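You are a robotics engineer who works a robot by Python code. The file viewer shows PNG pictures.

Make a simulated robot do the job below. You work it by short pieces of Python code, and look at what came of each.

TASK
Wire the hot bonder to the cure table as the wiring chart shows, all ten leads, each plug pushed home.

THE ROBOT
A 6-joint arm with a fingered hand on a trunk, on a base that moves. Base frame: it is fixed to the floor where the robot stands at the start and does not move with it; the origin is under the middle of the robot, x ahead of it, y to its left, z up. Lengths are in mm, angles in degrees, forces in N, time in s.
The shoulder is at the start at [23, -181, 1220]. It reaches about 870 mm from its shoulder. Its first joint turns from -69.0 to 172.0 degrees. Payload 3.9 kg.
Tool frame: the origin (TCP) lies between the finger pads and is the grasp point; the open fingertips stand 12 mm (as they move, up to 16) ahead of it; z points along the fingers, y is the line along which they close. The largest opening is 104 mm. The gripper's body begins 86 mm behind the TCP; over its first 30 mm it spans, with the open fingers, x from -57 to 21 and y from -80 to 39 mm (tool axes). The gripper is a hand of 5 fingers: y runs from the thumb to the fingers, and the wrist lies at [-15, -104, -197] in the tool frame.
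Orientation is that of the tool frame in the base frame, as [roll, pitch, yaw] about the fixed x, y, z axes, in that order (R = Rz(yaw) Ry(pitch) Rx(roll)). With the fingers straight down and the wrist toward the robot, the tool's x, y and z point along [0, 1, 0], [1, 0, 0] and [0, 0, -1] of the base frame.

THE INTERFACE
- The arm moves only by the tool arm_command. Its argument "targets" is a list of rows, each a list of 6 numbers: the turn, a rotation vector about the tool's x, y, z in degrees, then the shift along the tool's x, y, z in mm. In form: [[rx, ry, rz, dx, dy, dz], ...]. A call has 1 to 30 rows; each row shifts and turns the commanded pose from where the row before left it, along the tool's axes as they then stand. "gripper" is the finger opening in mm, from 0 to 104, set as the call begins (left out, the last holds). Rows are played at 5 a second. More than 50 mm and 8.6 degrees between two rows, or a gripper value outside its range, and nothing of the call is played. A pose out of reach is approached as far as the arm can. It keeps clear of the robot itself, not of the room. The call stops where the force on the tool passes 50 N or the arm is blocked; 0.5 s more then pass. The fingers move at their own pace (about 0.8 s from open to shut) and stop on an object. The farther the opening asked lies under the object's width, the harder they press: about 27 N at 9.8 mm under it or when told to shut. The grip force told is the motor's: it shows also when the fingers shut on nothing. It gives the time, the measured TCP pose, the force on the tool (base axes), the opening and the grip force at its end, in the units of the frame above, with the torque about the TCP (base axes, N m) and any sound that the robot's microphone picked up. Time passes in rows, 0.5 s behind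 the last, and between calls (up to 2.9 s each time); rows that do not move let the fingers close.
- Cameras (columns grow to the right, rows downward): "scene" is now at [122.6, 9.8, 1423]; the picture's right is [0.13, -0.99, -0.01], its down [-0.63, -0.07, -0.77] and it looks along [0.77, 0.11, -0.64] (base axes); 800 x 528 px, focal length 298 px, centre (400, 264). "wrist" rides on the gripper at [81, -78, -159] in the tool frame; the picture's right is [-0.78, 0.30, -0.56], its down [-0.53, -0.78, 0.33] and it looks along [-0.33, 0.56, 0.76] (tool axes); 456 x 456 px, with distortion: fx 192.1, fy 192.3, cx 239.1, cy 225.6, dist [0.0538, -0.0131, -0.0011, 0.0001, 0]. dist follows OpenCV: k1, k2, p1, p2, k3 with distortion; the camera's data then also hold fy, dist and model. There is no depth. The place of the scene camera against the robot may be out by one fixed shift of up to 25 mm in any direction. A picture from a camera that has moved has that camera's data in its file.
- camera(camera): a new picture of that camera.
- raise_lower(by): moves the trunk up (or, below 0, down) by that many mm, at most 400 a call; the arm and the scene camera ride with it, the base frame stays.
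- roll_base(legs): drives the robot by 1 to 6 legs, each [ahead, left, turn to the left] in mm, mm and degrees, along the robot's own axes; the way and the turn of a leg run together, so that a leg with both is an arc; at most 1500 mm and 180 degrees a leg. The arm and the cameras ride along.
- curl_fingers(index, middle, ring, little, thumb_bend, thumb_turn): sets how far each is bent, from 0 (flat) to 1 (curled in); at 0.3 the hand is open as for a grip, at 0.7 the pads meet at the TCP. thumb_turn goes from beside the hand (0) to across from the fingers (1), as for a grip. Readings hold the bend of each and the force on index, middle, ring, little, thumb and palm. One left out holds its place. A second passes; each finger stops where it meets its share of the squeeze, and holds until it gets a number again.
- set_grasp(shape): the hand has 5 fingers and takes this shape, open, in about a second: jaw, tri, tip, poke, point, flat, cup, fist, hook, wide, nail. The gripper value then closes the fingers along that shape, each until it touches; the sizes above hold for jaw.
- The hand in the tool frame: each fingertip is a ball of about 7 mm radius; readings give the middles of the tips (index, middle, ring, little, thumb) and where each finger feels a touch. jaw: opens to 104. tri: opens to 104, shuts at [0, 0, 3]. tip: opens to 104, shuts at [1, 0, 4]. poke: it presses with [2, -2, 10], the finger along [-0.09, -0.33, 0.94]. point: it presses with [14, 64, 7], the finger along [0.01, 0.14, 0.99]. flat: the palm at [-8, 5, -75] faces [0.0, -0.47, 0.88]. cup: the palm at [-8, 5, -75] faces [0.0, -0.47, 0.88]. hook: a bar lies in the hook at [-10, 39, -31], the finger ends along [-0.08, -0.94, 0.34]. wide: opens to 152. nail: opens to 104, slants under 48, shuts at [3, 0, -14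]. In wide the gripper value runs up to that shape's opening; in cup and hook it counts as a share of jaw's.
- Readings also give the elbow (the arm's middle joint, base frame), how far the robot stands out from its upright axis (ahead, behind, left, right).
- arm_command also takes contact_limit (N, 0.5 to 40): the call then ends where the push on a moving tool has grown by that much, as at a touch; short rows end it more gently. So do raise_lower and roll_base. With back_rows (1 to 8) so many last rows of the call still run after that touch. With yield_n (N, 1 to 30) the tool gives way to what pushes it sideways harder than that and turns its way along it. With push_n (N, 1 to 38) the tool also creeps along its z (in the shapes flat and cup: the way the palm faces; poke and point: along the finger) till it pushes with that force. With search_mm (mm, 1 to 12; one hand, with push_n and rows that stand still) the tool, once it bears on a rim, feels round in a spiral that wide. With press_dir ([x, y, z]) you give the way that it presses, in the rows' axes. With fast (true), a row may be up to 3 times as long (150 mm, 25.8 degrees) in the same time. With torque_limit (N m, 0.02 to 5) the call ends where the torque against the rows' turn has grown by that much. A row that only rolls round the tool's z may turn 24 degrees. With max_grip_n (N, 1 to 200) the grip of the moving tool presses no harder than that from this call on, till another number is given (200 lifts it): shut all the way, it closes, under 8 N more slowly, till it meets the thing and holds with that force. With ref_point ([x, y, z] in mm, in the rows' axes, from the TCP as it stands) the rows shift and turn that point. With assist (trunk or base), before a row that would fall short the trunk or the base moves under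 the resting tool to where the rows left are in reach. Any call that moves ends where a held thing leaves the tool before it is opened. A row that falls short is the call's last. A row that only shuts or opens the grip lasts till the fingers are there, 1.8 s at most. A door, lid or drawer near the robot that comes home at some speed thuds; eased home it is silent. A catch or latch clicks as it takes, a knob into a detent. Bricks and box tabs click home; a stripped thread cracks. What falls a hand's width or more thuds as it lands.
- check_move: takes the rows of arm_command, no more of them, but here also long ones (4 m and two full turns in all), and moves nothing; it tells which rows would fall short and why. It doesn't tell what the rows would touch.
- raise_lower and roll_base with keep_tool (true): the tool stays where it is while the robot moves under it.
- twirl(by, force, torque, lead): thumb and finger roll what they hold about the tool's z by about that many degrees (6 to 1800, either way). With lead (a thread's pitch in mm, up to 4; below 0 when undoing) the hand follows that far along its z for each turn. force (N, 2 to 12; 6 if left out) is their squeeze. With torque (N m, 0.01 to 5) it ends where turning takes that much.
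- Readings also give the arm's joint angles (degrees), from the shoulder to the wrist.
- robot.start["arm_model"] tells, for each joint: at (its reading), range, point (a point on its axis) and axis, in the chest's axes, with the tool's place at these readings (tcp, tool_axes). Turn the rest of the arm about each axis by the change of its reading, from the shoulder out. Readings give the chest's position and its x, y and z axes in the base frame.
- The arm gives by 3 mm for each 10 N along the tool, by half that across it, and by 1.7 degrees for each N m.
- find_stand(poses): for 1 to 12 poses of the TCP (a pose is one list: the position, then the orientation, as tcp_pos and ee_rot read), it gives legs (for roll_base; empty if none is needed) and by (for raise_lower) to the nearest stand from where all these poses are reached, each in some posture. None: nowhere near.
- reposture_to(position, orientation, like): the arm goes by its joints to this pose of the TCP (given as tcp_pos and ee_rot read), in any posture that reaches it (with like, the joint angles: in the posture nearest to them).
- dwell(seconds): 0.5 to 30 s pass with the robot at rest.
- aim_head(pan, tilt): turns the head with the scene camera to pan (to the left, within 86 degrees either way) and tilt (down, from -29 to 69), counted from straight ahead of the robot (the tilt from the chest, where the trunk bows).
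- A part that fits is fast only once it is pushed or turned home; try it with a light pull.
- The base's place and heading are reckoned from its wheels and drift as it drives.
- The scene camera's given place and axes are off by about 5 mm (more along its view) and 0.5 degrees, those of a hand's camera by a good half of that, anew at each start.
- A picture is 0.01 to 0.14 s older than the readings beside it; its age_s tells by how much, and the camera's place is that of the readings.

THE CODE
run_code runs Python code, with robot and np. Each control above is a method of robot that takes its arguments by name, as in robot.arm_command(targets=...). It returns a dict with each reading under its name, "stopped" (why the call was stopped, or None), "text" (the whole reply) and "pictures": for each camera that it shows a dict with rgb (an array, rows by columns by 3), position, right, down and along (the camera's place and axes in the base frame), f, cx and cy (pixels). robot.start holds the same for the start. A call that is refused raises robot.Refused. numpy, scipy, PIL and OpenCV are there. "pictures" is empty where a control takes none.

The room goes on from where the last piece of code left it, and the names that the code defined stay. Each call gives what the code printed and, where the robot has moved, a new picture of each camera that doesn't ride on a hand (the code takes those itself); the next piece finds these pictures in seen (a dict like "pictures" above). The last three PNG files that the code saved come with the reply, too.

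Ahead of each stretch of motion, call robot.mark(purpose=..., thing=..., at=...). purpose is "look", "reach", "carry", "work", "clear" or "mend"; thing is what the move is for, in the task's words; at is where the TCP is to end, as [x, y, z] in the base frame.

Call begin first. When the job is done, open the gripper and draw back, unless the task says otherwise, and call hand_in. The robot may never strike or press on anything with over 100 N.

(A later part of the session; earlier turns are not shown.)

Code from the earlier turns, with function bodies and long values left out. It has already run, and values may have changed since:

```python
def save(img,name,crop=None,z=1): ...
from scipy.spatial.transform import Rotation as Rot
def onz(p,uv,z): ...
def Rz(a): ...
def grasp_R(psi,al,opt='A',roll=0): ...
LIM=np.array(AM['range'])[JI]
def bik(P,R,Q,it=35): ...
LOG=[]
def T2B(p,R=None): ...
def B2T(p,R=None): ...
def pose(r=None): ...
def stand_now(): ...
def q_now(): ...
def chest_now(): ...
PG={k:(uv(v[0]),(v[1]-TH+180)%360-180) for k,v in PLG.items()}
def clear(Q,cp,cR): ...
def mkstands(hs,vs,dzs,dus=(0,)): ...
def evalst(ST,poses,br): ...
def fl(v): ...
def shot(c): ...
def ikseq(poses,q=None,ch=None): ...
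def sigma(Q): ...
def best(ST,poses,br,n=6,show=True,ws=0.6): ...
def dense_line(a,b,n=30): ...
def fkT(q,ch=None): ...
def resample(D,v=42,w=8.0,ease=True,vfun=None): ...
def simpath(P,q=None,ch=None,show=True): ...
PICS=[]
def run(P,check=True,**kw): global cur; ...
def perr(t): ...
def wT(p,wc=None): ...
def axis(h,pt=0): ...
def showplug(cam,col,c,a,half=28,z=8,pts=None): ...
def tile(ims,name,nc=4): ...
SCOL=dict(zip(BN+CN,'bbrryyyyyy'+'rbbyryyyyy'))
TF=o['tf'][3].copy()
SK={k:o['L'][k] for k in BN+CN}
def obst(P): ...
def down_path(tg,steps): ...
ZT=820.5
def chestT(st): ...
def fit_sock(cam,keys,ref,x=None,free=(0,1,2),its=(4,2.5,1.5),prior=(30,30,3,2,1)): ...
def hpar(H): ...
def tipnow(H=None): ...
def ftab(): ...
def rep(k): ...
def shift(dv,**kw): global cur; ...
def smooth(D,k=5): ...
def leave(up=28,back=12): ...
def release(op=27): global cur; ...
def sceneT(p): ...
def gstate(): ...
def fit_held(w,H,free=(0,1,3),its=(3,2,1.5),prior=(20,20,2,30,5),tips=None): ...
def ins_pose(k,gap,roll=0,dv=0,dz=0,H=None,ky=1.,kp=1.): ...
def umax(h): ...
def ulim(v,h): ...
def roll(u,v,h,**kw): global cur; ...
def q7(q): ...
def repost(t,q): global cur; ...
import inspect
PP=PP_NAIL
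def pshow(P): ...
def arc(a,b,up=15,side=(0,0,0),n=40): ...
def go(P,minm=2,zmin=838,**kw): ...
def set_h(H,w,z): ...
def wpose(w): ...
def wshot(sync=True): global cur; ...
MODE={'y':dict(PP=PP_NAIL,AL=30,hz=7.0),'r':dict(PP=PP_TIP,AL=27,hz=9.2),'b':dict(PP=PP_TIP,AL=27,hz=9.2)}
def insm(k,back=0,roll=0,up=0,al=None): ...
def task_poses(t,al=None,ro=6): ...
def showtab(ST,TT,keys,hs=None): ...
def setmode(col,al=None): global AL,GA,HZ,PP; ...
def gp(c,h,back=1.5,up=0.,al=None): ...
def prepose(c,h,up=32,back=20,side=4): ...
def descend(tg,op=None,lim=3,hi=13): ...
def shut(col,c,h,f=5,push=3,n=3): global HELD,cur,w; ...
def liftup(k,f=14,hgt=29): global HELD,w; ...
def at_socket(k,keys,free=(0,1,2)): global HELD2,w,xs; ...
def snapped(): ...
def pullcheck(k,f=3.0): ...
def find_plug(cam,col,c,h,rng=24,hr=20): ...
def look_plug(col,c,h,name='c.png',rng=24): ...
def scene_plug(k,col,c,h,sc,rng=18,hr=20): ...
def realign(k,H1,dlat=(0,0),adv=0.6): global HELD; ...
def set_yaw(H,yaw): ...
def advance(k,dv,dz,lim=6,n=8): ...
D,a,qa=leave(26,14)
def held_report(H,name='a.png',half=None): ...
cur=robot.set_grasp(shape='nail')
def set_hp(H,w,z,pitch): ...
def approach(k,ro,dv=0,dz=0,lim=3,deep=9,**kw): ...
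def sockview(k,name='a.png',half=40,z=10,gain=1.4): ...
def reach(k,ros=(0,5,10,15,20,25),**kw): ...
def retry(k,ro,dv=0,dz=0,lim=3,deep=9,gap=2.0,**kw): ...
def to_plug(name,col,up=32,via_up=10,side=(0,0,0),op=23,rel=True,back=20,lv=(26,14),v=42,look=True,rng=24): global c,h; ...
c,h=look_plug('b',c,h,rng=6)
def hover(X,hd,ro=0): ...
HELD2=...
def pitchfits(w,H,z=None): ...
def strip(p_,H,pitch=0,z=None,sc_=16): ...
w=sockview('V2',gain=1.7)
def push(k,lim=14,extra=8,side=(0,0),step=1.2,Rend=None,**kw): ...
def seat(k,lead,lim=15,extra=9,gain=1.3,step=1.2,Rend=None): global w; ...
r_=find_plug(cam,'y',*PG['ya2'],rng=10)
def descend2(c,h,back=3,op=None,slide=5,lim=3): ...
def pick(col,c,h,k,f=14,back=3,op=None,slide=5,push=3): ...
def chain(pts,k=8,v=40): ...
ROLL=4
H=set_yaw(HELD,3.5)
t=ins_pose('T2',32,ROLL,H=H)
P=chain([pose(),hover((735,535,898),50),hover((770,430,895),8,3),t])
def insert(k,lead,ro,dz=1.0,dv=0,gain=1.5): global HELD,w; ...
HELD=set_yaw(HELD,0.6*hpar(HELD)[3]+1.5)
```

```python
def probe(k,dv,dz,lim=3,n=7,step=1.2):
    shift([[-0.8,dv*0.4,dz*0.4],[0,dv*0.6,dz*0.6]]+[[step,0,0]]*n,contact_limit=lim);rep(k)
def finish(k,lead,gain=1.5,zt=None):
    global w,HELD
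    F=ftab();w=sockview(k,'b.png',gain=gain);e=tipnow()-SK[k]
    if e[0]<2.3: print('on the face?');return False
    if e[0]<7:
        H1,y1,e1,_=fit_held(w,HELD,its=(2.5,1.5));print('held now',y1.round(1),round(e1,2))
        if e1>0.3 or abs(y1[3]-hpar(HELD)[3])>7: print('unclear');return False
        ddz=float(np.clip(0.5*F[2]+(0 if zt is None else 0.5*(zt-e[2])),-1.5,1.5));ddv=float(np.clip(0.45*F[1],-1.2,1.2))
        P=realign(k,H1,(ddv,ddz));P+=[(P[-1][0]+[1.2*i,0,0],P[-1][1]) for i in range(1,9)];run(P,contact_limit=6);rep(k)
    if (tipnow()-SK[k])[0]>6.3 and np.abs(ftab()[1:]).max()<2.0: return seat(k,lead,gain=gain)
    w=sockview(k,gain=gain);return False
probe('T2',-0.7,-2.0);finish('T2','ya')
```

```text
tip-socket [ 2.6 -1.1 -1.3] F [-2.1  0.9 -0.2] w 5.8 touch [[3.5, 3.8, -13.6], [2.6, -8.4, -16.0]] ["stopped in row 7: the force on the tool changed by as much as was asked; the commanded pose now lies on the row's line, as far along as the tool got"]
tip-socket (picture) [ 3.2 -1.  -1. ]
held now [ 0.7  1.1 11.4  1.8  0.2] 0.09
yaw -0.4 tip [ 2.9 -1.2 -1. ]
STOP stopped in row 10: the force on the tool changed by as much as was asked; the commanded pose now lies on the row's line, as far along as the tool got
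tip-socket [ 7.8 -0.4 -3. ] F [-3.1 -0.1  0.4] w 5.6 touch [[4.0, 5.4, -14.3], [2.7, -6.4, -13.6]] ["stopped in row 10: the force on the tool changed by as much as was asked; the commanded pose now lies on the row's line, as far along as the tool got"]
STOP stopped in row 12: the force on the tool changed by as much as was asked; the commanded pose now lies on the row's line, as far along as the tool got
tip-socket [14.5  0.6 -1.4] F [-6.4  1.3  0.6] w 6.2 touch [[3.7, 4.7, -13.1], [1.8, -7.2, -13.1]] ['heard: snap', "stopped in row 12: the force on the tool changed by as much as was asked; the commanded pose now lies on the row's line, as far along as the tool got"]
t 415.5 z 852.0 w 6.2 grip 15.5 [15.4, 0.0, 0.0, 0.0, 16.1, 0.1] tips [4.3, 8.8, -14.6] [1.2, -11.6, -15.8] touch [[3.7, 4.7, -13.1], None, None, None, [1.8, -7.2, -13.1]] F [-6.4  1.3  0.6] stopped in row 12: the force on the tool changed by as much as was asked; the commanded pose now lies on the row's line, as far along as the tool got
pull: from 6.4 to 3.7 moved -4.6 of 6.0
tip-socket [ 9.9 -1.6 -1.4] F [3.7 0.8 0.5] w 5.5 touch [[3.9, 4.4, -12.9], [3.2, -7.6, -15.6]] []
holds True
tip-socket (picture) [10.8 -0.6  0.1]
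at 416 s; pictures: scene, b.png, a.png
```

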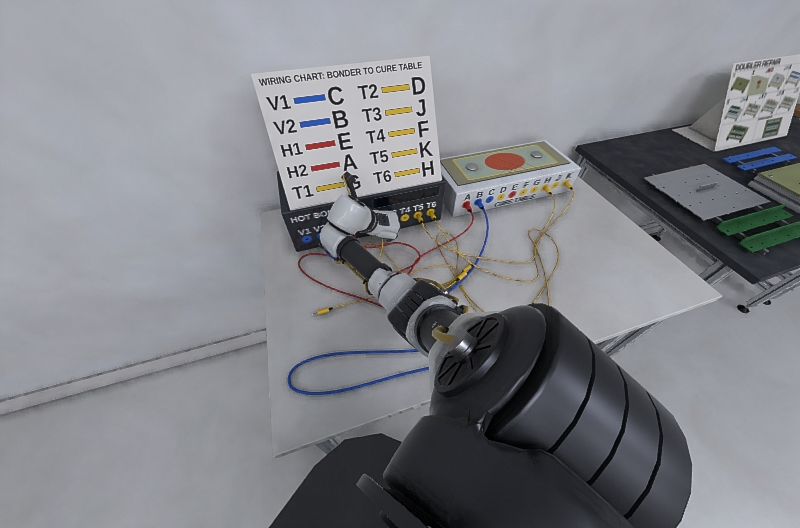

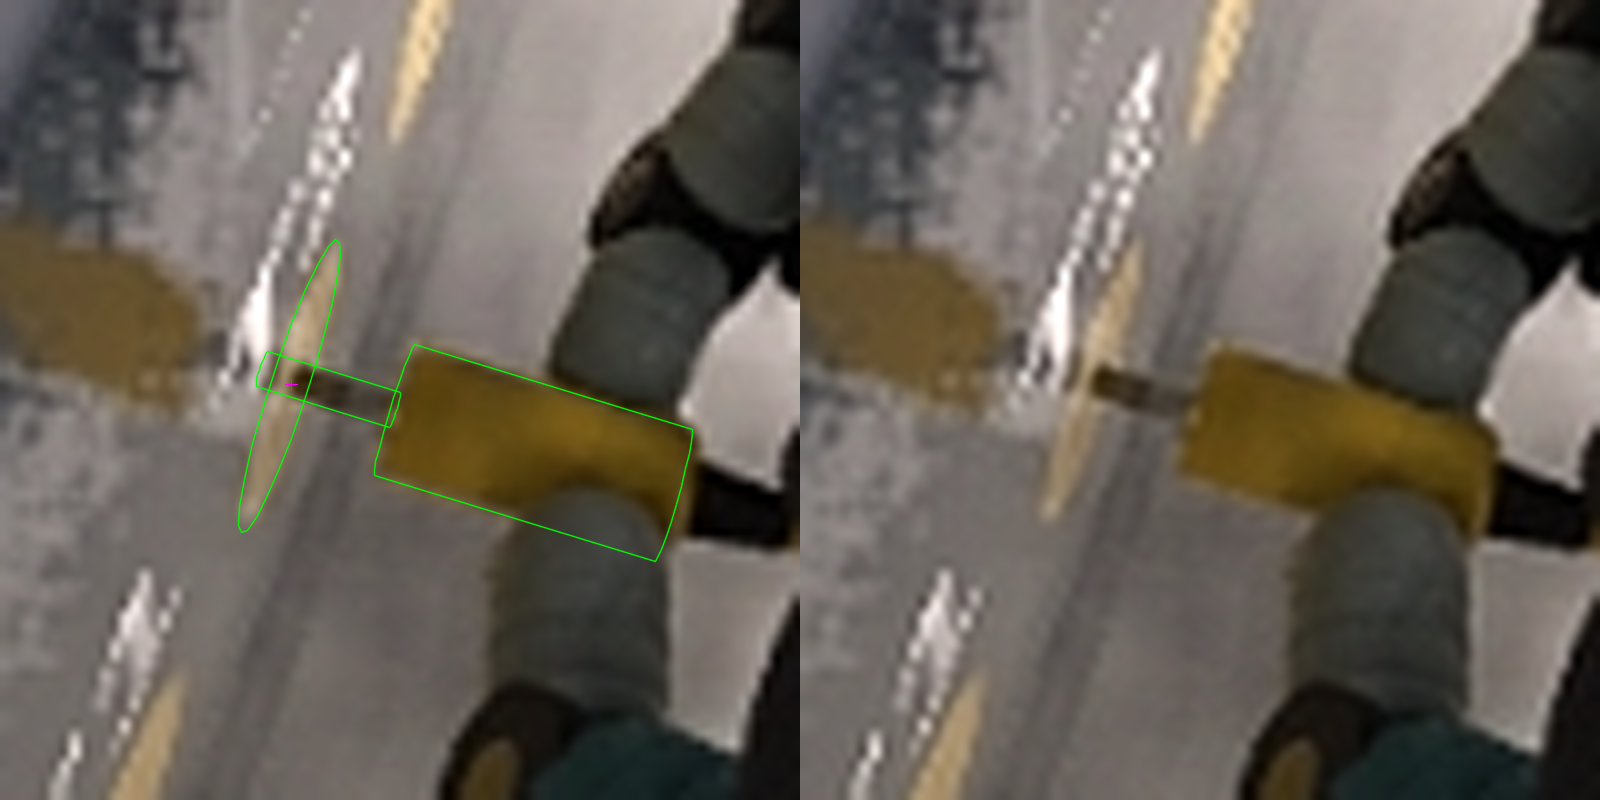

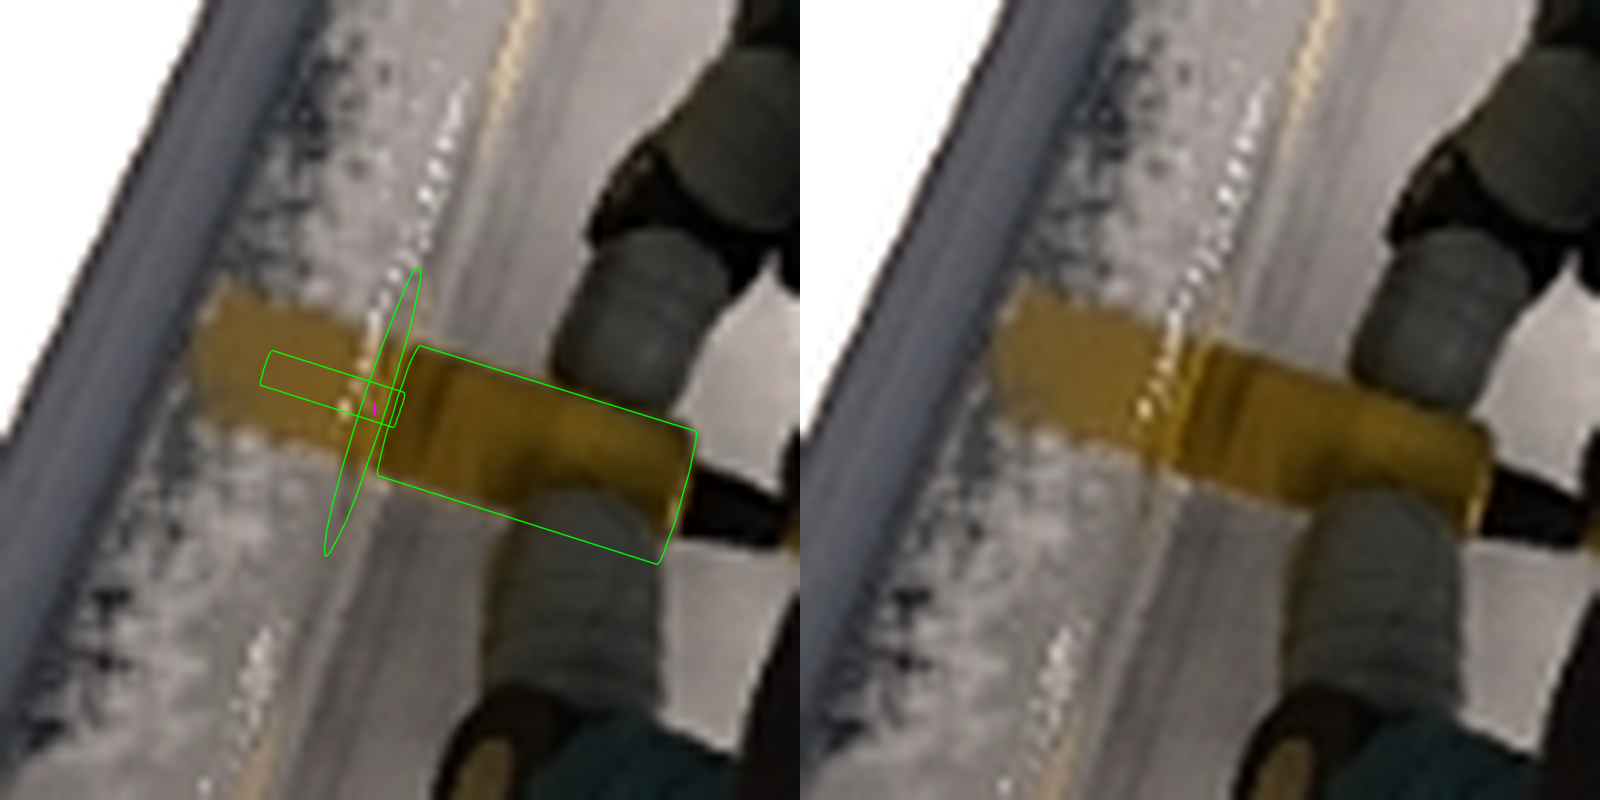

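```python
cam=wT([p_ for p_ in PICS if abs(p_['r']['t']-379.4)<0.3][-1])
for k in('r1a','r1b'): r_=find_plug(cam,'r',*PG[k],rng=12);print(k,r_)
MODE['r']['AL']=26;MODE['b']['AL']=26
def gpm(col,c,h,back=4,up=0.,al=None):
    m=MODE[col];R=grasp_R(h,m['AL'] if al is None else al);return (np.r_[np.array(c)[:2],ZT+m['hz']+up]-back*axis(h)-R@m['PP'],R)
def insm(k,back=0,roll=0,up=0,al=None,yaw=-4):
    m=MODE[SCOL[k]];R=Rot.from_euler('x',roll,degrees=True).as_matrix()@grasp_R(yaw,(m['AL']-1.5) if al is None else al);return (SK[k]+[-18-back,0,up+1]-R@m['PP'],R)
ST=mkstands((48,52,56,60,64,68,72),range(300,780,20),(120,))
for ro in(0,4):
    poses=[gpm('r',*PG['r1a']),gpm('r',*PG['r1a'],up=45,back=20),gpm('r',*PG['r1b']),insm('H1',-8,ro),insm('H1',42,ro)]
    r_=best(ST,poses,'P-',4,ws=.5)
```

```text
r1a (array([577.88, 347.91, 828.15]), np.float64(-138.82139854138035), 0.05321381309862261, 0.6833333333333333)
r1b (array([550.43, 381.32, 828.15]), np.float64(-136.64108141371162), 0.07983784695403529, 0.7142857142857143)
[100.0, 620.0, 68.0, 120.0] m [14, 7, 14, 12, 20] cl [44, 83, 44, 3, 46] sg [32, 29, 41, 57, 58] [[-42, 57, 34, -61, 89, 40], [-59, 66, 47, -44, 84, 43], [-52, 59, 50, -53, 80, 48], [-7, 62, 52, -152, 79, -32], [-20, 67, 67, -144, 82, -20]]
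[97.0, 640.0, 68.0, 120.0] m [7, 10, 15, 15, 23] cl [44, 83, 44, 3, 46] sg [27, 29, 39, 55, 55] [[-39, 56, 27, -64, 92, 36], [-56, 64, 42, -47, 87, 40], [-51, 58, 46, -53, 82, 45], [-10, 64, 51, -149, 76, -33], [-24, 69, 66, -141, 79, -20]]
[97.0, 640.0, 64.0, 120.0] m [7, 18, 22, 5, 13] cl [44, 83, 44, 3, 46] sg [28, 29, 39, 59, 62] [[-32, 57, 27, -71, 94, 38], [-48, 65, 41, -55, 90, 43], [-44, 59, 45, -60, 85, 48], [0, 60, 51, -159, 79, -37], [-14, 64, 66, -151, 83, -26]]
[105.0, 600.0, 68.0, 120.0] m [19, 5, 14, 9, 16] cl [44, 84, 44, 3, 46] sg [36, 28, 42, 59, 61] [[-44, 58, 39, -59, 86, 44], [-61, 68, 52, -42, 81, 45], [-52, 60, 54, -52, 78, 51], [-4, 61, 53, -155, 82, -32], [-17, 64, 68, -148, 86, -21]]
[100.0, 620.0, 64.0, 120.0] m [13, 16, 22, 9, 16] cl [44, 84, 44, 6, 49] sg [33, 30, 41, 60, 63] [[-35, 58, 33, -68, 91, 42], [-50, 67, 46, -53, 87, 46], [-44, 60, 49, -60, 83, 51], [-1, 60, 53, -155, 79, -36], [-14, 64, 68, -148, 82, -24]]
[100.0, 620.0, 68.0, 120.0] m [14, 7, 14, 18, 26] cl [44, 83, 44, 6, 49] sg [32, 29, 41, 56, 54] [[-42, 57, 34, -61, 89, 40], [-59, 66, 47, -44, 84, 43], [-52, 59, 50, -53, 80, 48], [-10, 65, 53, -146, 75, -31], [-25, 69, 68, -138, 77, -18]]
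[97.0, 640.0, 64.0, 120.0] m [7, 18, 22, 12, 20] cl [44, 83, 44, 6, 49] sg [28, 29, 39, 58, 60] [[-32, 57, 27, -71, 94, 38], [-48, 65, 41, -55, 90, 43], [-44, 59, 45, -60, 85, 48], [-3, 62, 52, -152, 76, -36], [-18, 66, 67, -144, 79, -24]]
[97.0, 640.0, 68.0, 120.0] m [7, 10, 15, 21, 29] cl [44, 83, 44, 6, 49] sg [27, 29, 39, 54, 51] [[-39, 56, 27, -64, 92, 36], [-56, 64, 42, -47, 87, 40], [-51, 58, 46, -53, 82, 45], [-14, 66, 52, -143, 72, -32], [-29, 72, 67, -135, 73, -18]]
at 416 s; pictures: none, as the robot has not moved
```

```python
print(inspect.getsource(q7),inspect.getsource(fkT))
setmode('r');st1=(96,620,64,120);ch1=chestT(st1)
def jsim(q0,q1,ch,n=21,show=True):
    Q=q0+(np.array(q1)-q0)*np.linspace(0,1,n)[:,None];F=[fkT(q,ch) for q in Q];P=np.array([p for p,R in F]);cl=clear(Q,*ch);d=P-P[0];u_=(P[-1]-P[0])/np.linalg.norm(P[-1]-P[0]);dev=np.linalg.norm(d-np.outer(d@u_,u_),axis=1)
    if show: print(P[::2].round().astype(int).tolist(),'\n cl',cl.round()[::2],'dev',dev.max().round(),'zmin',P[:,2].min().round(),'tcp obst',obst(P).min().round())
    return P,cl,dev
c,h=PG['r1a']
for up in(45,110):
  tg_=prepose(c,h,up=up);Q,E=ikseq([tg_],np.array([-50,67,46,-53,87,46.]),ch1);q1=Q[0];print('target',q1.round(),E)
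  for X,hd in(((740,374,960),0),((700,450,1000),15),((690,560,1000),27)):
    a=hover(X,hd,4);Q,E=ikseq(dense_line(pose(),a,8),q_now(),ch1);q0=Q[-1];print(X,hd,q0.round(),E[-1].round(1));jsim(q0,q1,ch1)
```

```text
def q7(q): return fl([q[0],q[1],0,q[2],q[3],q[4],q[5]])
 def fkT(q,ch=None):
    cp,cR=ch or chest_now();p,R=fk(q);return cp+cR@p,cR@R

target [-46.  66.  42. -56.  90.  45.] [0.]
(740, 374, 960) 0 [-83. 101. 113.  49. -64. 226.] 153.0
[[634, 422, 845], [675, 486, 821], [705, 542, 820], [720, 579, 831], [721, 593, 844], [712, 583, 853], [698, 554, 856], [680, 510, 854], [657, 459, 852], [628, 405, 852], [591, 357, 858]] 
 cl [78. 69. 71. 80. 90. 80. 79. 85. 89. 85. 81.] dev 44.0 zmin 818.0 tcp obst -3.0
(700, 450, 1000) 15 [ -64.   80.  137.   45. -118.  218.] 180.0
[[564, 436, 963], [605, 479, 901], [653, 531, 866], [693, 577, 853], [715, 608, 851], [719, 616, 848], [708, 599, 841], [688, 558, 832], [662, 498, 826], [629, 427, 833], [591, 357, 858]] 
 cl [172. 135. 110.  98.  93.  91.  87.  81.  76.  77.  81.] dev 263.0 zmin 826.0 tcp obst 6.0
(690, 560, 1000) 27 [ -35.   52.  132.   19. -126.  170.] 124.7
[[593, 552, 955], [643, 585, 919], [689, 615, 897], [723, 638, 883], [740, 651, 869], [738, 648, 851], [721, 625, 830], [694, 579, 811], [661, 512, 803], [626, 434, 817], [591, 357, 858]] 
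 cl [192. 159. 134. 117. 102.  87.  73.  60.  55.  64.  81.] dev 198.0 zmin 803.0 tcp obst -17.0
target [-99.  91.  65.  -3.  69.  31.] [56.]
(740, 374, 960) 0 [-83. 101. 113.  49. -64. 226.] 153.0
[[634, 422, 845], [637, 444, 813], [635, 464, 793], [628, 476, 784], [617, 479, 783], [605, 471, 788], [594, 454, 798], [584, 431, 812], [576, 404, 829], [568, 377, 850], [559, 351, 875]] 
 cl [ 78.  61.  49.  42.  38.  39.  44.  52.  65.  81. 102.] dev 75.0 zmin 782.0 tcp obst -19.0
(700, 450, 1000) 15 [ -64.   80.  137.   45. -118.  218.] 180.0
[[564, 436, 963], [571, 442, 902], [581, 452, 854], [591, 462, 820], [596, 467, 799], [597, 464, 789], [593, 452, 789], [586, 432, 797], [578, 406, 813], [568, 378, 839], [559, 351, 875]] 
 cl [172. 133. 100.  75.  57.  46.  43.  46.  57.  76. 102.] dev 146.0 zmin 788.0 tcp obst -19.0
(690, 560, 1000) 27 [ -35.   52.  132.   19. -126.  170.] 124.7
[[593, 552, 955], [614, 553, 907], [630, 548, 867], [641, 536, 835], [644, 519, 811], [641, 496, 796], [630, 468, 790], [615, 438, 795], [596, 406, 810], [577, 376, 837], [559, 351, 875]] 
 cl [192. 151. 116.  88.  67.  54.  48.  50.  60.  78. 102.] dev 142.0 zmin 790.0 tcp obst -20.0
at 416 s; pictures: none, as the robot has not moved
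```

```python
s0=stand_now();s0=(s0[0],s0[1],s0[2],120);ch0=chestT(s0)
def solve(poses,seed,ch):
    cp,cR=ch;P=np.array([cR.T@(p-cp) for p,R in poses]);Rr=np.array([cR.T@R for p,R in poses]);out=bik(P,Rr,np.tile(np.array(seed,float),(len(poses),1)),60);return out
A=[((u_,v_,z_),hd) for u_ in(680,740) for v_ in(380,460) for z_ in(960,1010,1060) for hd in(0,25,50)]
Bq=[((u_,v_,z_),hd) for u_ in(600,660,720) for v_ in(360,440,520) for z_ in(930,970,1010,1050) for hd in(-137,-110,-80,-50)]
def solve(poses,seed,ch):
    Q=[];
    for pz in poses:
        q,e=ikseq([pz],np.array(seed,float),ch);q=q[0];m=np.minimum(q-LIM[:,0],LIM[:,1]-q).min();Q.append(q if e[0]<0.5 and m>8 and sigma(q)[0]>28 else None)
    return Q
QA=solve([hover(X,hd) for X,hd in A],(5,35,90,-5,-80,120),ch0);QB=solve([hover(X,hd) for X,hd in Bq],(-35,65,60,-80,88,25),ch1)
res_=[]
for a,qa in zip(A,QA):
    if qa is None or qa[4]>0: continue
    for b,qb in zip(Bq,QB):
        if qb is None or qb[4]<0: continue
        P,cl,dev=jsim(qa,qb,ch0,15,False);ob=obst(P).min();sink=min(P[0,2],P[-1,2])-P[:,2].min()
        if ob>55 and cl.min()>25 and dev.max()<170 and sink<45:
            cost=np.linalg.norm(np.array(a[0])-[835,374,865])+3*a[1]+np.linalg.norm(np.array(b[0])-[592,360,865])+3*abs(b[1]+137)+np.linalg.norm(np.diff(P,axis=0),axis=1).sum()*0.5
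            res_.append((round(cost),a,b,qa.round().tolist(),qb.round().tolist(),round(ob),round(cl.min()),round(dev.max()),round(sink)))
res_.sort(key=lambda r:r[0]);print(sum(q is not None for q in QA),sum(q is not None for q in QB),len(res_))
for r in res_[:8]: print(r)
```

```text
20 8 37
(738, ((740, 380, 960), 50), ((660, 440, 930), -110), [-23.0, 57.0, 106.0, 8.0, -59.0, 116.0], [-21.0, 70.0, 45.0, -84.0, 105.0, 43.0], 58, 117, 54, 37)
(748, ((680, 380, 1010), 25), ((660, 520, 930), -137), [-20.0, 51.0, 122.0, 3.0, -95.0, 132.0], [-12.0, 66.0, 41.0, -75.0, 103.0, 67.0], 62, 109, 87, 23)
(756, ((680, 380, 960), 0), ((600, 520, 930), -110), [-2.0, 27.0, 104.0, -18.0, -106.0, 131.0], [-26.0, 71.0, 66.0, -78.0, 99.0, 62.0], 55, 125, 86, 40)
(783, ((680, 460, 960), 50), ((660, 520, 930), -137), [-15.0, 33.0, 116.0, -6.0, -75.0, 102.0], [-12.0, 66.0, 41.0, -75.0, 103.0, 67.0], 58, 116, 84, 37)
(790, ((740, 380, 960), 50), ((600, 520, 930), -110), [-23.0, 57.0, 106.0, 8.0, -59.0, 116.0], [-26.0, 71.0, 66.0, -78.0, 99.0, 62.0], 78, 139, 98, 18)
(795, ((680, 380, 960), 25), ((600, 520, 930), -110), [-17.0, 40.0, 114.0, -6.0, -88.0, 125.0], [-26.0, 71.0, 66.0, -78.0, 99.0, 62.0], 63, 132, 92, 32)
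(810, ((740, 380, 1010), 25), ((600, 520, 930), -110), [-6.0, 45.0, 109.0, 2.0, -91.0, 120.0], [-26.0, 71.0, 66.0, -78.0, 99.0, 62.0], 73, 140, 110, 21)
(832, ((680, 460, 1010), 50), ((660, 520, 930), -137), [-15.0, 41.0, 123.0, 0.0, -83.0, 106.0], [-12.0, 66.0, 41.0, -75.0, 103.0, 67.0], 68, 116, 92, 27)
at 416 s; pictures: none, as the robot has not moved
```

```python
qa=solve([hover((700,380,968),28)],(5,35,90,-5,-80,120),ch0)[0];tb=hover((630,470,932),-112);qb=solve([tb],(-25,68,55,-80,100,50),ch1)[0];print(qa,qb)
P_,cl,dev=jsim(qa,qb,ch0);assert obst(P_).min()>50
Q,E=ikseq(arc(tb,prepose(c,h,up=36),0,n=10)+[gp(c,h,4)],qb,ch1);print(np.minimum(Q-LIM[:,0],LIM[:,1]-Q).min(1).round(),sigma(Q).round(),E.max())
release(23);robot.mark(purpose='reach',thing='red lead plug',at=fl(T2B(gp(c,h)[0])))
D,a,q_=leave(24,16);t=hover((703,380,918),28);P=resample(smooth(D+arc(a,t,4)[1:],6));pshow(P);assert go(P)
cur=robot.raise_lower(by=50);LOG.append(cur['text']);print(np.round(stand_now()),q_now().round(),pose()[0]+pose()[1]@PP)
P_,cl,dev=jsim(q_now(),qb,chest_now());assert obst(P_).min()>50 and cl.min()>25
repost(fkT(qb),qb);print(q_now().round(),pose()[0]+pose()[1]@PP)
```

```text
[-15.93  43.22 112.05  -2.69 -85.61 123.7 ] None
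Traceback (most recent call last):
  File "code173", line 3, in <module>
    P_,cl,dev=jsim(qa,qb,ch0);assert obst(P_).min()>50
              ~~~~^^^^^^^^^^^
  File "code171", line 5, in jsim
    Q=q0+(np.array(q1)-q0)*np.linspace(0,1,n)[:,None];F=[fkT(q,ch) for q in Q];P=np.array([p for p,R in F]);cl=clear(Q,*ch);d=P-P[0];u_=(P[-1]-P[0])/np.linalg.norm(P[-1]-P[0]);dev=np.linalg.norm(d-np.outer(d@u_,u_),axis=1)
          ~~~~~~~~~~~~^~~
TypeError: unsupported operand type(s) for -: 'NoneType' and 'float'
at 416 s; pictures: none, as the robot has not moved
```

```python
tb=hover((600,520,930),-110);qb=solve([tb],(-25,68,55,-80,100,50),ch1)[0];print(qa,qb)
P_,cl,dev=jsim(qa,qb,ch0);assert obst(P_).min()>50
Q,E=ikseq(arc(tb,prepose(c,h,up=36),0,n=10)+[gp(c,h,4)],qb,ch1);print(np.minimum(Q-LIM[:,0],LIM[:,1]-Q).min(1).round(),sigma(Q).round(),E.max());assert E.max()<0.5
release(23);robot.mark(purpose='reach',thing='red lead plug',at=fl(T2B(gp(c,h)[0])))
D,a,q_=leave(24,16);t=hover((703,380,918),28);P=resample(smooth(D+arc(a,t,4)[1:],6));pshow(P);assert go(P)
cur=robot.raise_lower(by=50);LOG.append(cur['text']);print(np.round(stand_now()),q_now().round(),pose()[0]+pose()[1]@PP)
P_,cl,dev=jsim(q_now(),qb,chest_now());assert obst(P_).min()>50 and cl.min()>25
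repost(fkT(qb),qb);print(q_now().round(),pose()[0]+pose()[1]@PP)
```

```text
[-15.93  43.22 112.05  -2.69 -85.61 123.7 ] [-25.84  70.62  66.01 -77.68  99.03  62.28]
[[704, 382, 954], [749, 398, 976], [776, 422, 996], [783, 451, 1005], [770, 477, 999], [742, 490, 978], [700, 483, 946], [651, 453, 913], [599, 399, 891], [549, 330, 890], [506, 255, 916]] 
 cl [184. 174. 159. 151. 148. 150. 155. 152. 139. 136. 146.] dev 96.0 zmin 888.0 tcp obst 67.0
[16. 20. 23. 25. 22. 20. 20. 21. 22. 24. 22.] [35. 30. 27. 25. 25. 26. 28. 30. 31. 31. 31.] 0.025189052935680262
[[823, 373, 884], [794, 374, 899], [763, 376, 907], [733, 378, 914], [712, 379, 917], [703, 380, 918]]
{'n': 6, 'err': np.float64(0.0), 'margin': [50.0, 51.0, 32.0, 149.0, 26.0, 43.0], 'clear': 46, 'sigma': 52, 'step': 15, 'zmin': 870, 'qend': [-16.0, 45.0, 112.0, -2.0, -85.0, 125.0]}
[108. 580.  36. 121.] [-16.  44. 112.  -3. -86. 124.] [701.16 378.81 967.89]
[[705, 382, 956], [750, 399, 978], [776, 424, 998], [783, 453, 1007], [771, 478, 1000], [741, 492, 978], [700, 485, 946], [651, 454, 914], [599, 400, 892], [549, 331, 891], [506, 257, 916]] 
 cl [186. 174. 159. 151. 149. 150. 156. 153. 139. 136. 146.] dev 98.0 zmin 888.0 tcp obst 68.0
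{'t': 427.0, 'stopped': None, 'tcp_pos': [437.0, 359.6, 916.3], 'ee_rot': [-179.9, -25.8, -124.6], 'wrist_force': [0.1, -0.4, 0.2], 'width': 23.4, 'gripper_force': 0.1, 'joint angles': [-27.7, 72.1, 0.0, 67.3, -75.7, 97.5, 62.9]}
[-28.  72.  67. -76.  98.  63.] [510.29 259.99 930.62]
at 427 s; pictures: scene
```

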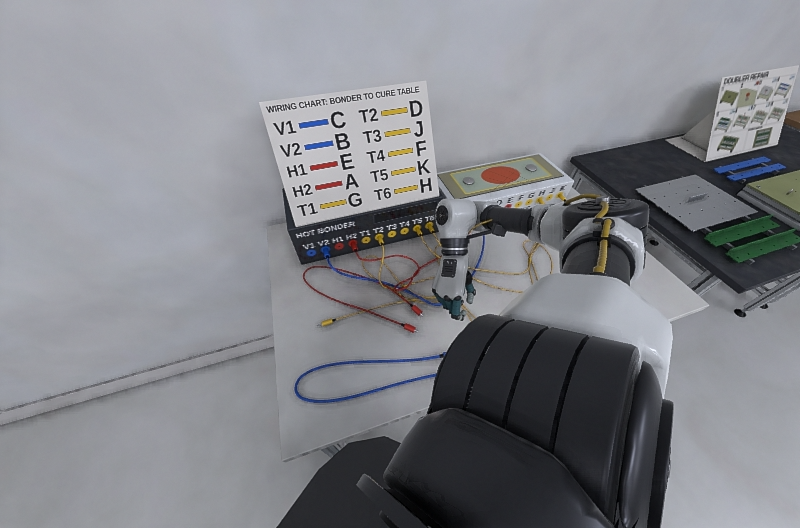

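```python
roll(*st1[:3]);print(q_now().round(),pose()[0]+pose()[1]@PP)
s=shot('scene');sc=sceneT(s);x_,n,e=fit_sock(sc,['V1','H1','T1','T3','T4'],'T1',its=(8,4,2.5,1.5));print('scene',x_,n,e)
c,h=PG['r1a'];t=prepose(c,h,up=36);P=resample(arc(pose(),t,6));pshow(P);assert go(P)
c,h=look_plug('r',c,h)
cam=wT(PICS[-1]);r_=find_plug(cam,'r',*PG['r1b'],rng=20);print(r_,(Rz(h).T@(r_[0]-c)).round(1))
```

```text
legs [[23.211, 35.175, 27.584]] excess 0.0 clear 87
stand [ 87. 619.  64. 120.]
[-28.  72.  67. -75.  97.  63.] [599.01 528.64 930.79]
scene [ 2.2   7.4  -0.09  0.    0.  ] {'H1': 25, 'T1': 26, 'T3': 26, 'T4': 27} 0.1242899810945346
[[598, 508, 925], [597, 469, 913], [596, 432, 898], [595, 396, 881], [594, 371, 869], [594, 360, 864]]
{'n': 6, 'err': np.float64(0.0), 'margin': [15.0, 70.0, 35.0, 93.0, 21.0, 112.0], 'clear': 77, 'sigma': 18, 'step': 13, 'zmin': 849, 'qend': [-41.0, 63.0, 37.0, -60.0, 92.0, 44.0]}
plug [593.6 351.1 828.2] -153.5 res 0.1 frac 0.48 moved [16.5  2.6]
(array([550.77, 386.12, 828.15]), np.float64(-133.83153939450293), 0.05963744848266117, 0.6) [ 22.7 -50.5   0. ]
at 431 s; pictures: scene, c.png
```

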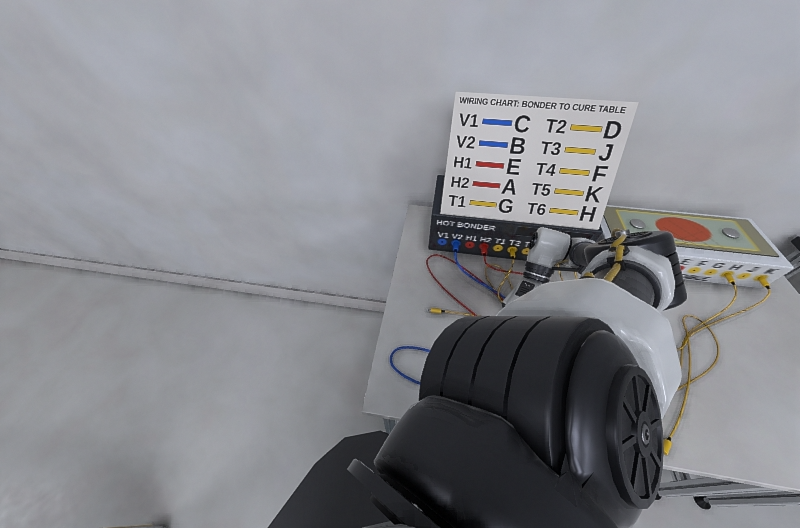

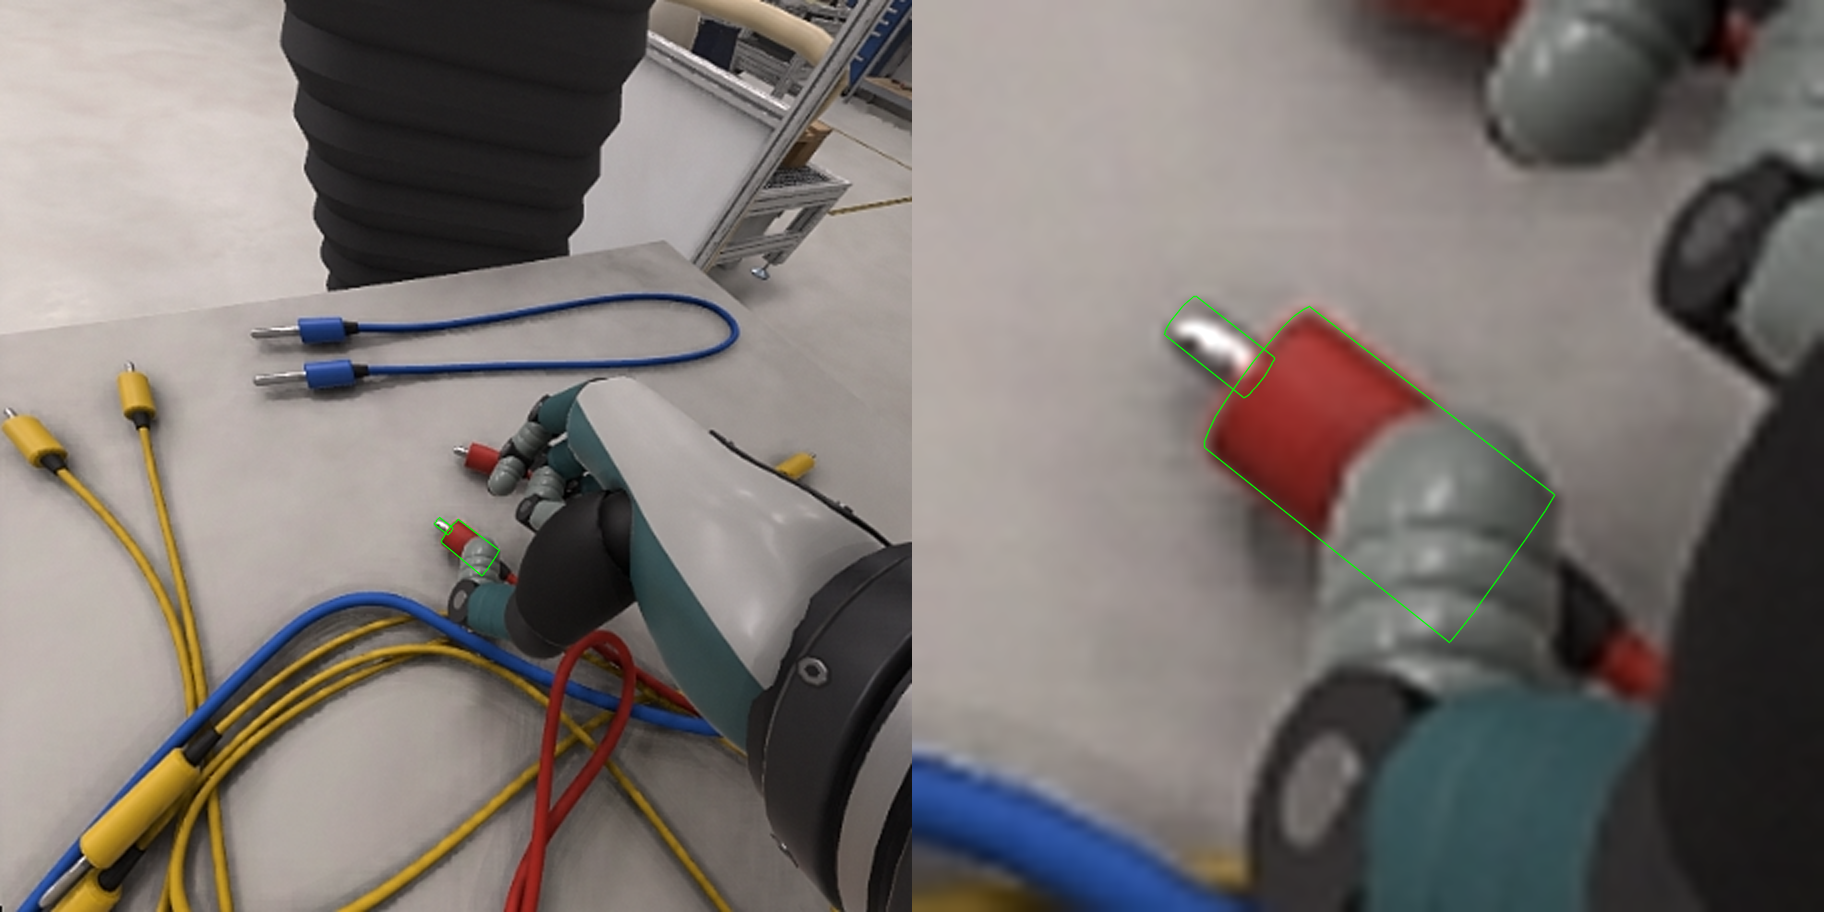

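```python
cB=T2B(c);TF=np.r_[T2B([0.3,4.8,0])[:2],TF[2]];c=B2T(cB);print(c,np.round(stand_now()))
PG['r1a']=(c,h);PG['r1b']=(np.array([550.4,381.3,828.1]),-135.)
for al in(26,22):
 for ro in(0,):
  for dh in(0,6):
    Q,E=ikseq([gp(c,h+dh,10,up=14,al=al),gp(c,h+dh,4,al=al),gp(c,h+dh,4,up=-4,al=al)]);print(al,dh,Q.round().tolist(),E.round(1),sigma(Q).round())
for st in ((100,600,64,120),(105,580,64,120),(110,560,64,120),(100,600,68,120),(105,590,60,120)):
    M,QQ,CL=evalst([st],[gp(c,h,4),gp(*PG['r1b'],4),insm('H1',-8,4),insm('H1',42,4),insm('H1',-8,8)],'P-');print(st,round(ulim(st[1],st[2])),M.round(),sigma(QQ[0]).round())
cam=wT(PICS[-1]);print([onz(cam,(302,317),z).round() for z in(830,850,870)])
```

```text
[593.35 346.32 828.15] [ 87. 614.  64. 120.]
26 0 [[-25.0, 57.0, 15.0, -64.0, 98.0, 46.0], [-16.0, 55.0, 4.0, -72.0, 99.0, 40.0], [-16.0, 55.0, 4.0, -73.0, 99.0, 40.0]] [0.  0.  5.2] [15.  5.  4.]
26 6 [[-26.0, 57.0, 18.0, -67.0, 97.0, 44.0], [-19.0, 56.0, 10.0, -73.0, 98.0, 40.0], [-13.0, 55.0, 3.0, -79.0, 99.0, 36.0]] [0. 0. 0.] [18. 11.  4.]
22 0 [[-36.0, 58.0, 26.0, -52.0, 91.0, 47.0], [-31.0, 56.0, 21.0, -57.0, 92.0, 44.0], [-29.0, 55.0, 18.0, -59.0, 93.0, 43.0]] [0. 0. 0.] [23. 20. 18.]
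22 6 [[-35.0, 59.0, 27.0, -57.0, 91.0, 44.0], [-30.0, 56.0, 22.0, -61.0, 93.0, 42.0], [-28.0, 56.0, 19.0, -63.0, 93.0, 41.0]] [0. 0. 0.] [25. 22. 20.]
(100, 600, 64, 120) 105 [[ 2. 24.  5. 13. 12.]] [22. 43. 61. 66. 61.]
(105, 580, 64, 120) 110 [[11. 24.  3. 10.  9.]] [30. 44. 63. 68. 64.]
(110, 560, 64, 120) 117 [[18. 25.  0.  6.  6.]] [35. 46. 65. 71. 66.]
(100, 600, 68, 120) 105 [[ 2. 16. 15. 22. 21.]] [21. 42. 58. 58. 57.]
(105, 590, 60, 120) 107 [[ 7. 29. -4.  3.  2.]] [28. 46. 65. 73. 66.]
[array([660., 387., 830.]), array([658., 377., 850.]), array([656., 366., 870.])]
at 431 s; pictures: none, as the robot has not moved
```

```python
ST=mkstands((64,66,68,70),range(550,610,10),(120,),dus=(3,))
r_=best(ST,[gp(c,h,4,up=-3),gp(c,h,20,up=36),gp(*PG['r1b'],4),gp(*PG['r1b'],20,up=36),insm('H1',-8,4),insm('H1',42,4)],'P-',0,ws=.5)
M,QQ,CL=evalst(ST,[gp(c,h,4,up=-3),gp(c,h,20,up=36),gp(*PG['r1b'],4),gp(*PG['r1b'],20,up=32),insm('H1',-8,5),insm('H1',42,5)],'P-');SG=sigma(QQ.reshape(-1,6)).reshape(M.shape);sc_=np.minimum(M.min(1),SG.min(1)*.5-3)
for i in np.argsort(-sc_)[:5]: print(np.round(ST[i]),M[i].round(),SG[i].round())
st1=ST[int(np.argmax(sc_))]
roll(*st1[:3],keep_tool=True);print(cur['text'].split('\n')[0:3],q_now().round(),pose()[0]+pose()[1]@PP)
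c,h=look_plug('r',c,h,rng=10)
```

```text
[107. 580.  66. 120.] [11. 18. 19. 10.  9. 16.] [30. 30. 44. 31. 62. 64.]
[111. 570.  66. 120.] [15. 17. 19. 10.  8. 14.] [33. 31. 44. 31. 63. 66.]
[104. 590.  66. 120.] [ 7. 18. 19.  9. 10. 17.] [26. 29. 43. 31. 61. 63.]
[114. 560.  66. 120.] [19. 15. 20. 10.  6. 13.] [35. 31. 45. 31. 64. 67.]
[104. 590.  64. 120.] [ 6. 17. 23. 15.  6. 13.] [26. 29. 44. 33. 63. 66.]
legs [[-22.353, -32.969, 1.784]] excess -3.0 clear 62
stand [113. 579.  66. 120.]
['t: 432.4', 'tcp_pos: [493.9, 472.5, 847.2]', 'ee_rot: [179.4, -25.8, -121.3]'] [-57.  68.  54. -46.  80.  48.] [591.11 352.18 861.52]
plug [592.3 347.1 828.2] -152.7 res 0.08 frac 0.46 moved [-1.   0.8]
at 432 s; pictures: scene, c.png
```

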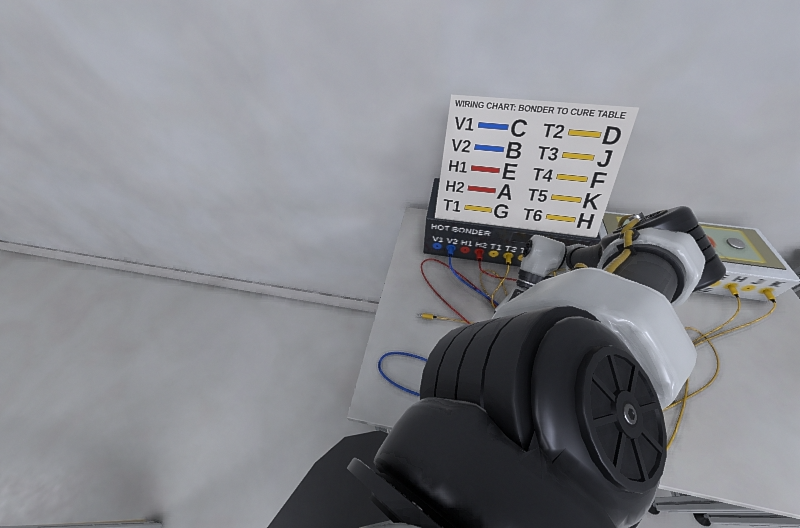

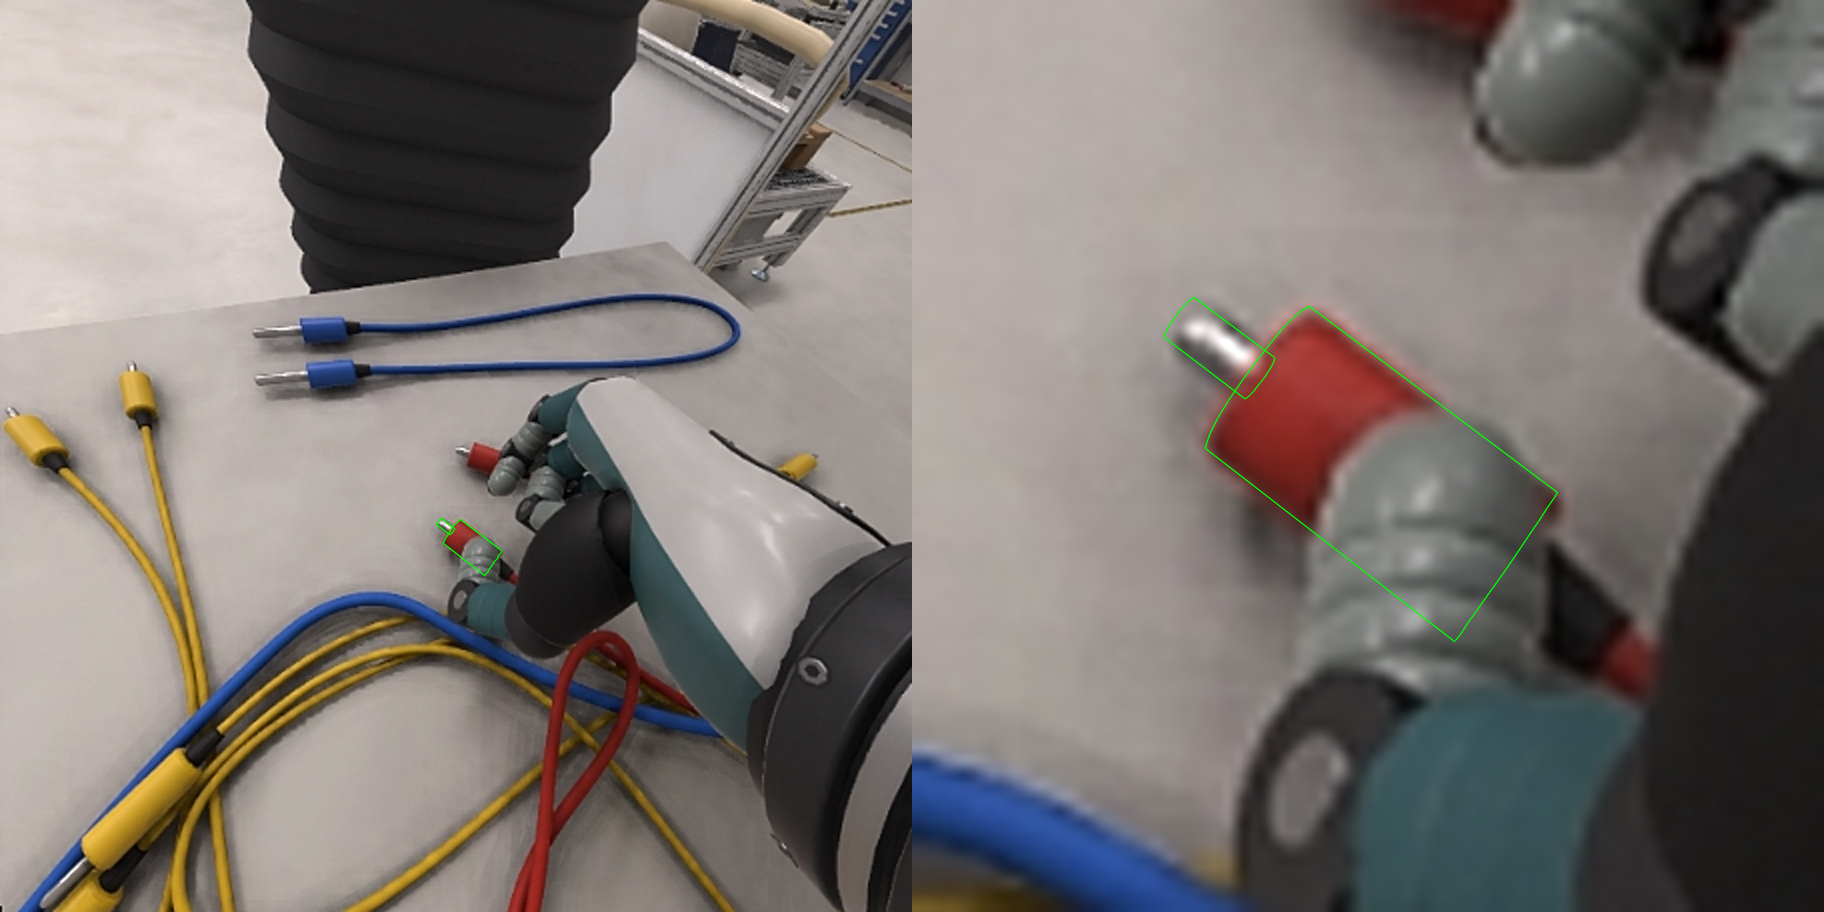

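```python
pick('r',c,h,'H1',f=20,back=6,op=24)
```

```text
STOP stopped in row 7: the force on the tool changed by as much as was asked; the commanded pose now lies on the row's line, as far along as the tool got
down: err (array([3.6, 2.6, 5.4]), array([-0.6, -0.1, -0. ])) tips z [832.4 833.7] None [-0.8 -0.   2.9]
early touch
at 435 s; pictures: scene, a.png
```

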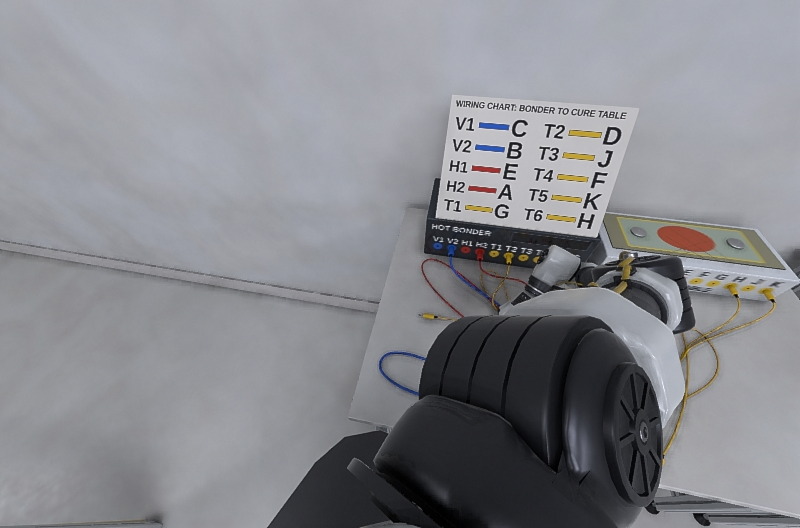

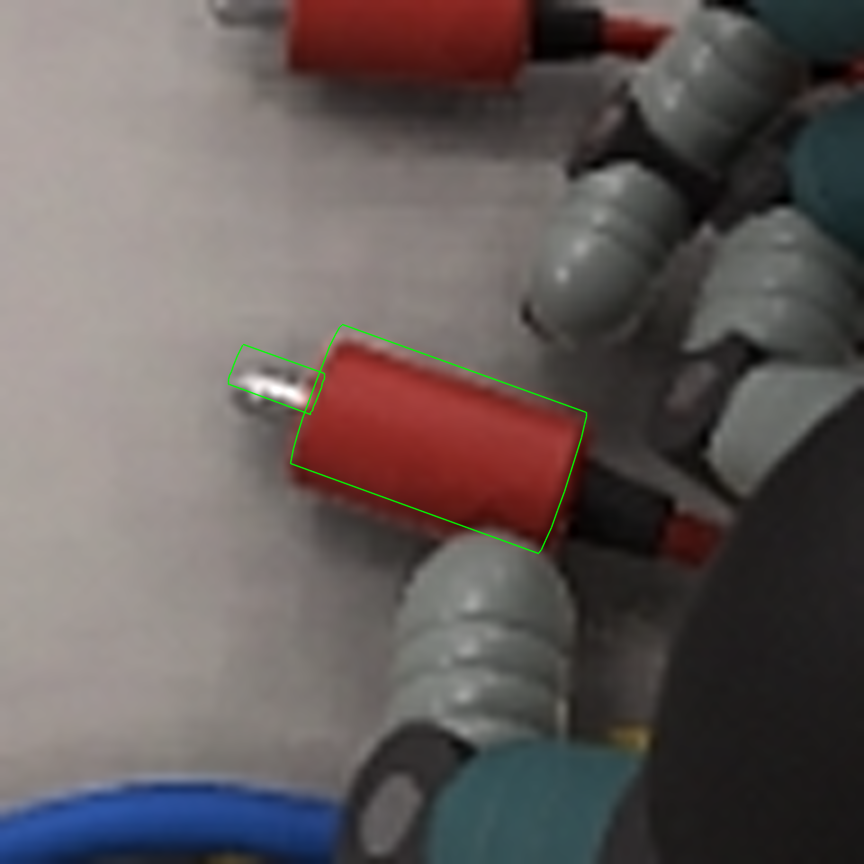

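```python
w=PICS[-1];gstate();M=Rz(TF[2]).T@np.array(cur['moment']);F=ftab();r_=np.cross(F,M*1000)/F.dot(F);print('lever from TCP',r_.round(),'in plug frame',(Rz(h).T@r_).round())
save(w['rgb'],'a.png',z=2)
```

```text
t 434.7 z 818.7 w 24.3 grip 0.1 [0.0, 0.0, 0.0, 0.0, 0.0, 0.0] tips [3.7, 19.3, -13.8] [3.6, -20.2, -14.9] touch None F [-0.8 -0.   2.9] stopped in row 7: the force on the tool changed by as much as was asked; the commanded pose now lies on the row's line, as far along as the tool got
lever from TCP [ 20. -11.   6.] in plug frame [-13.  19.   6.]
at 435 s; pictures: a.png
```

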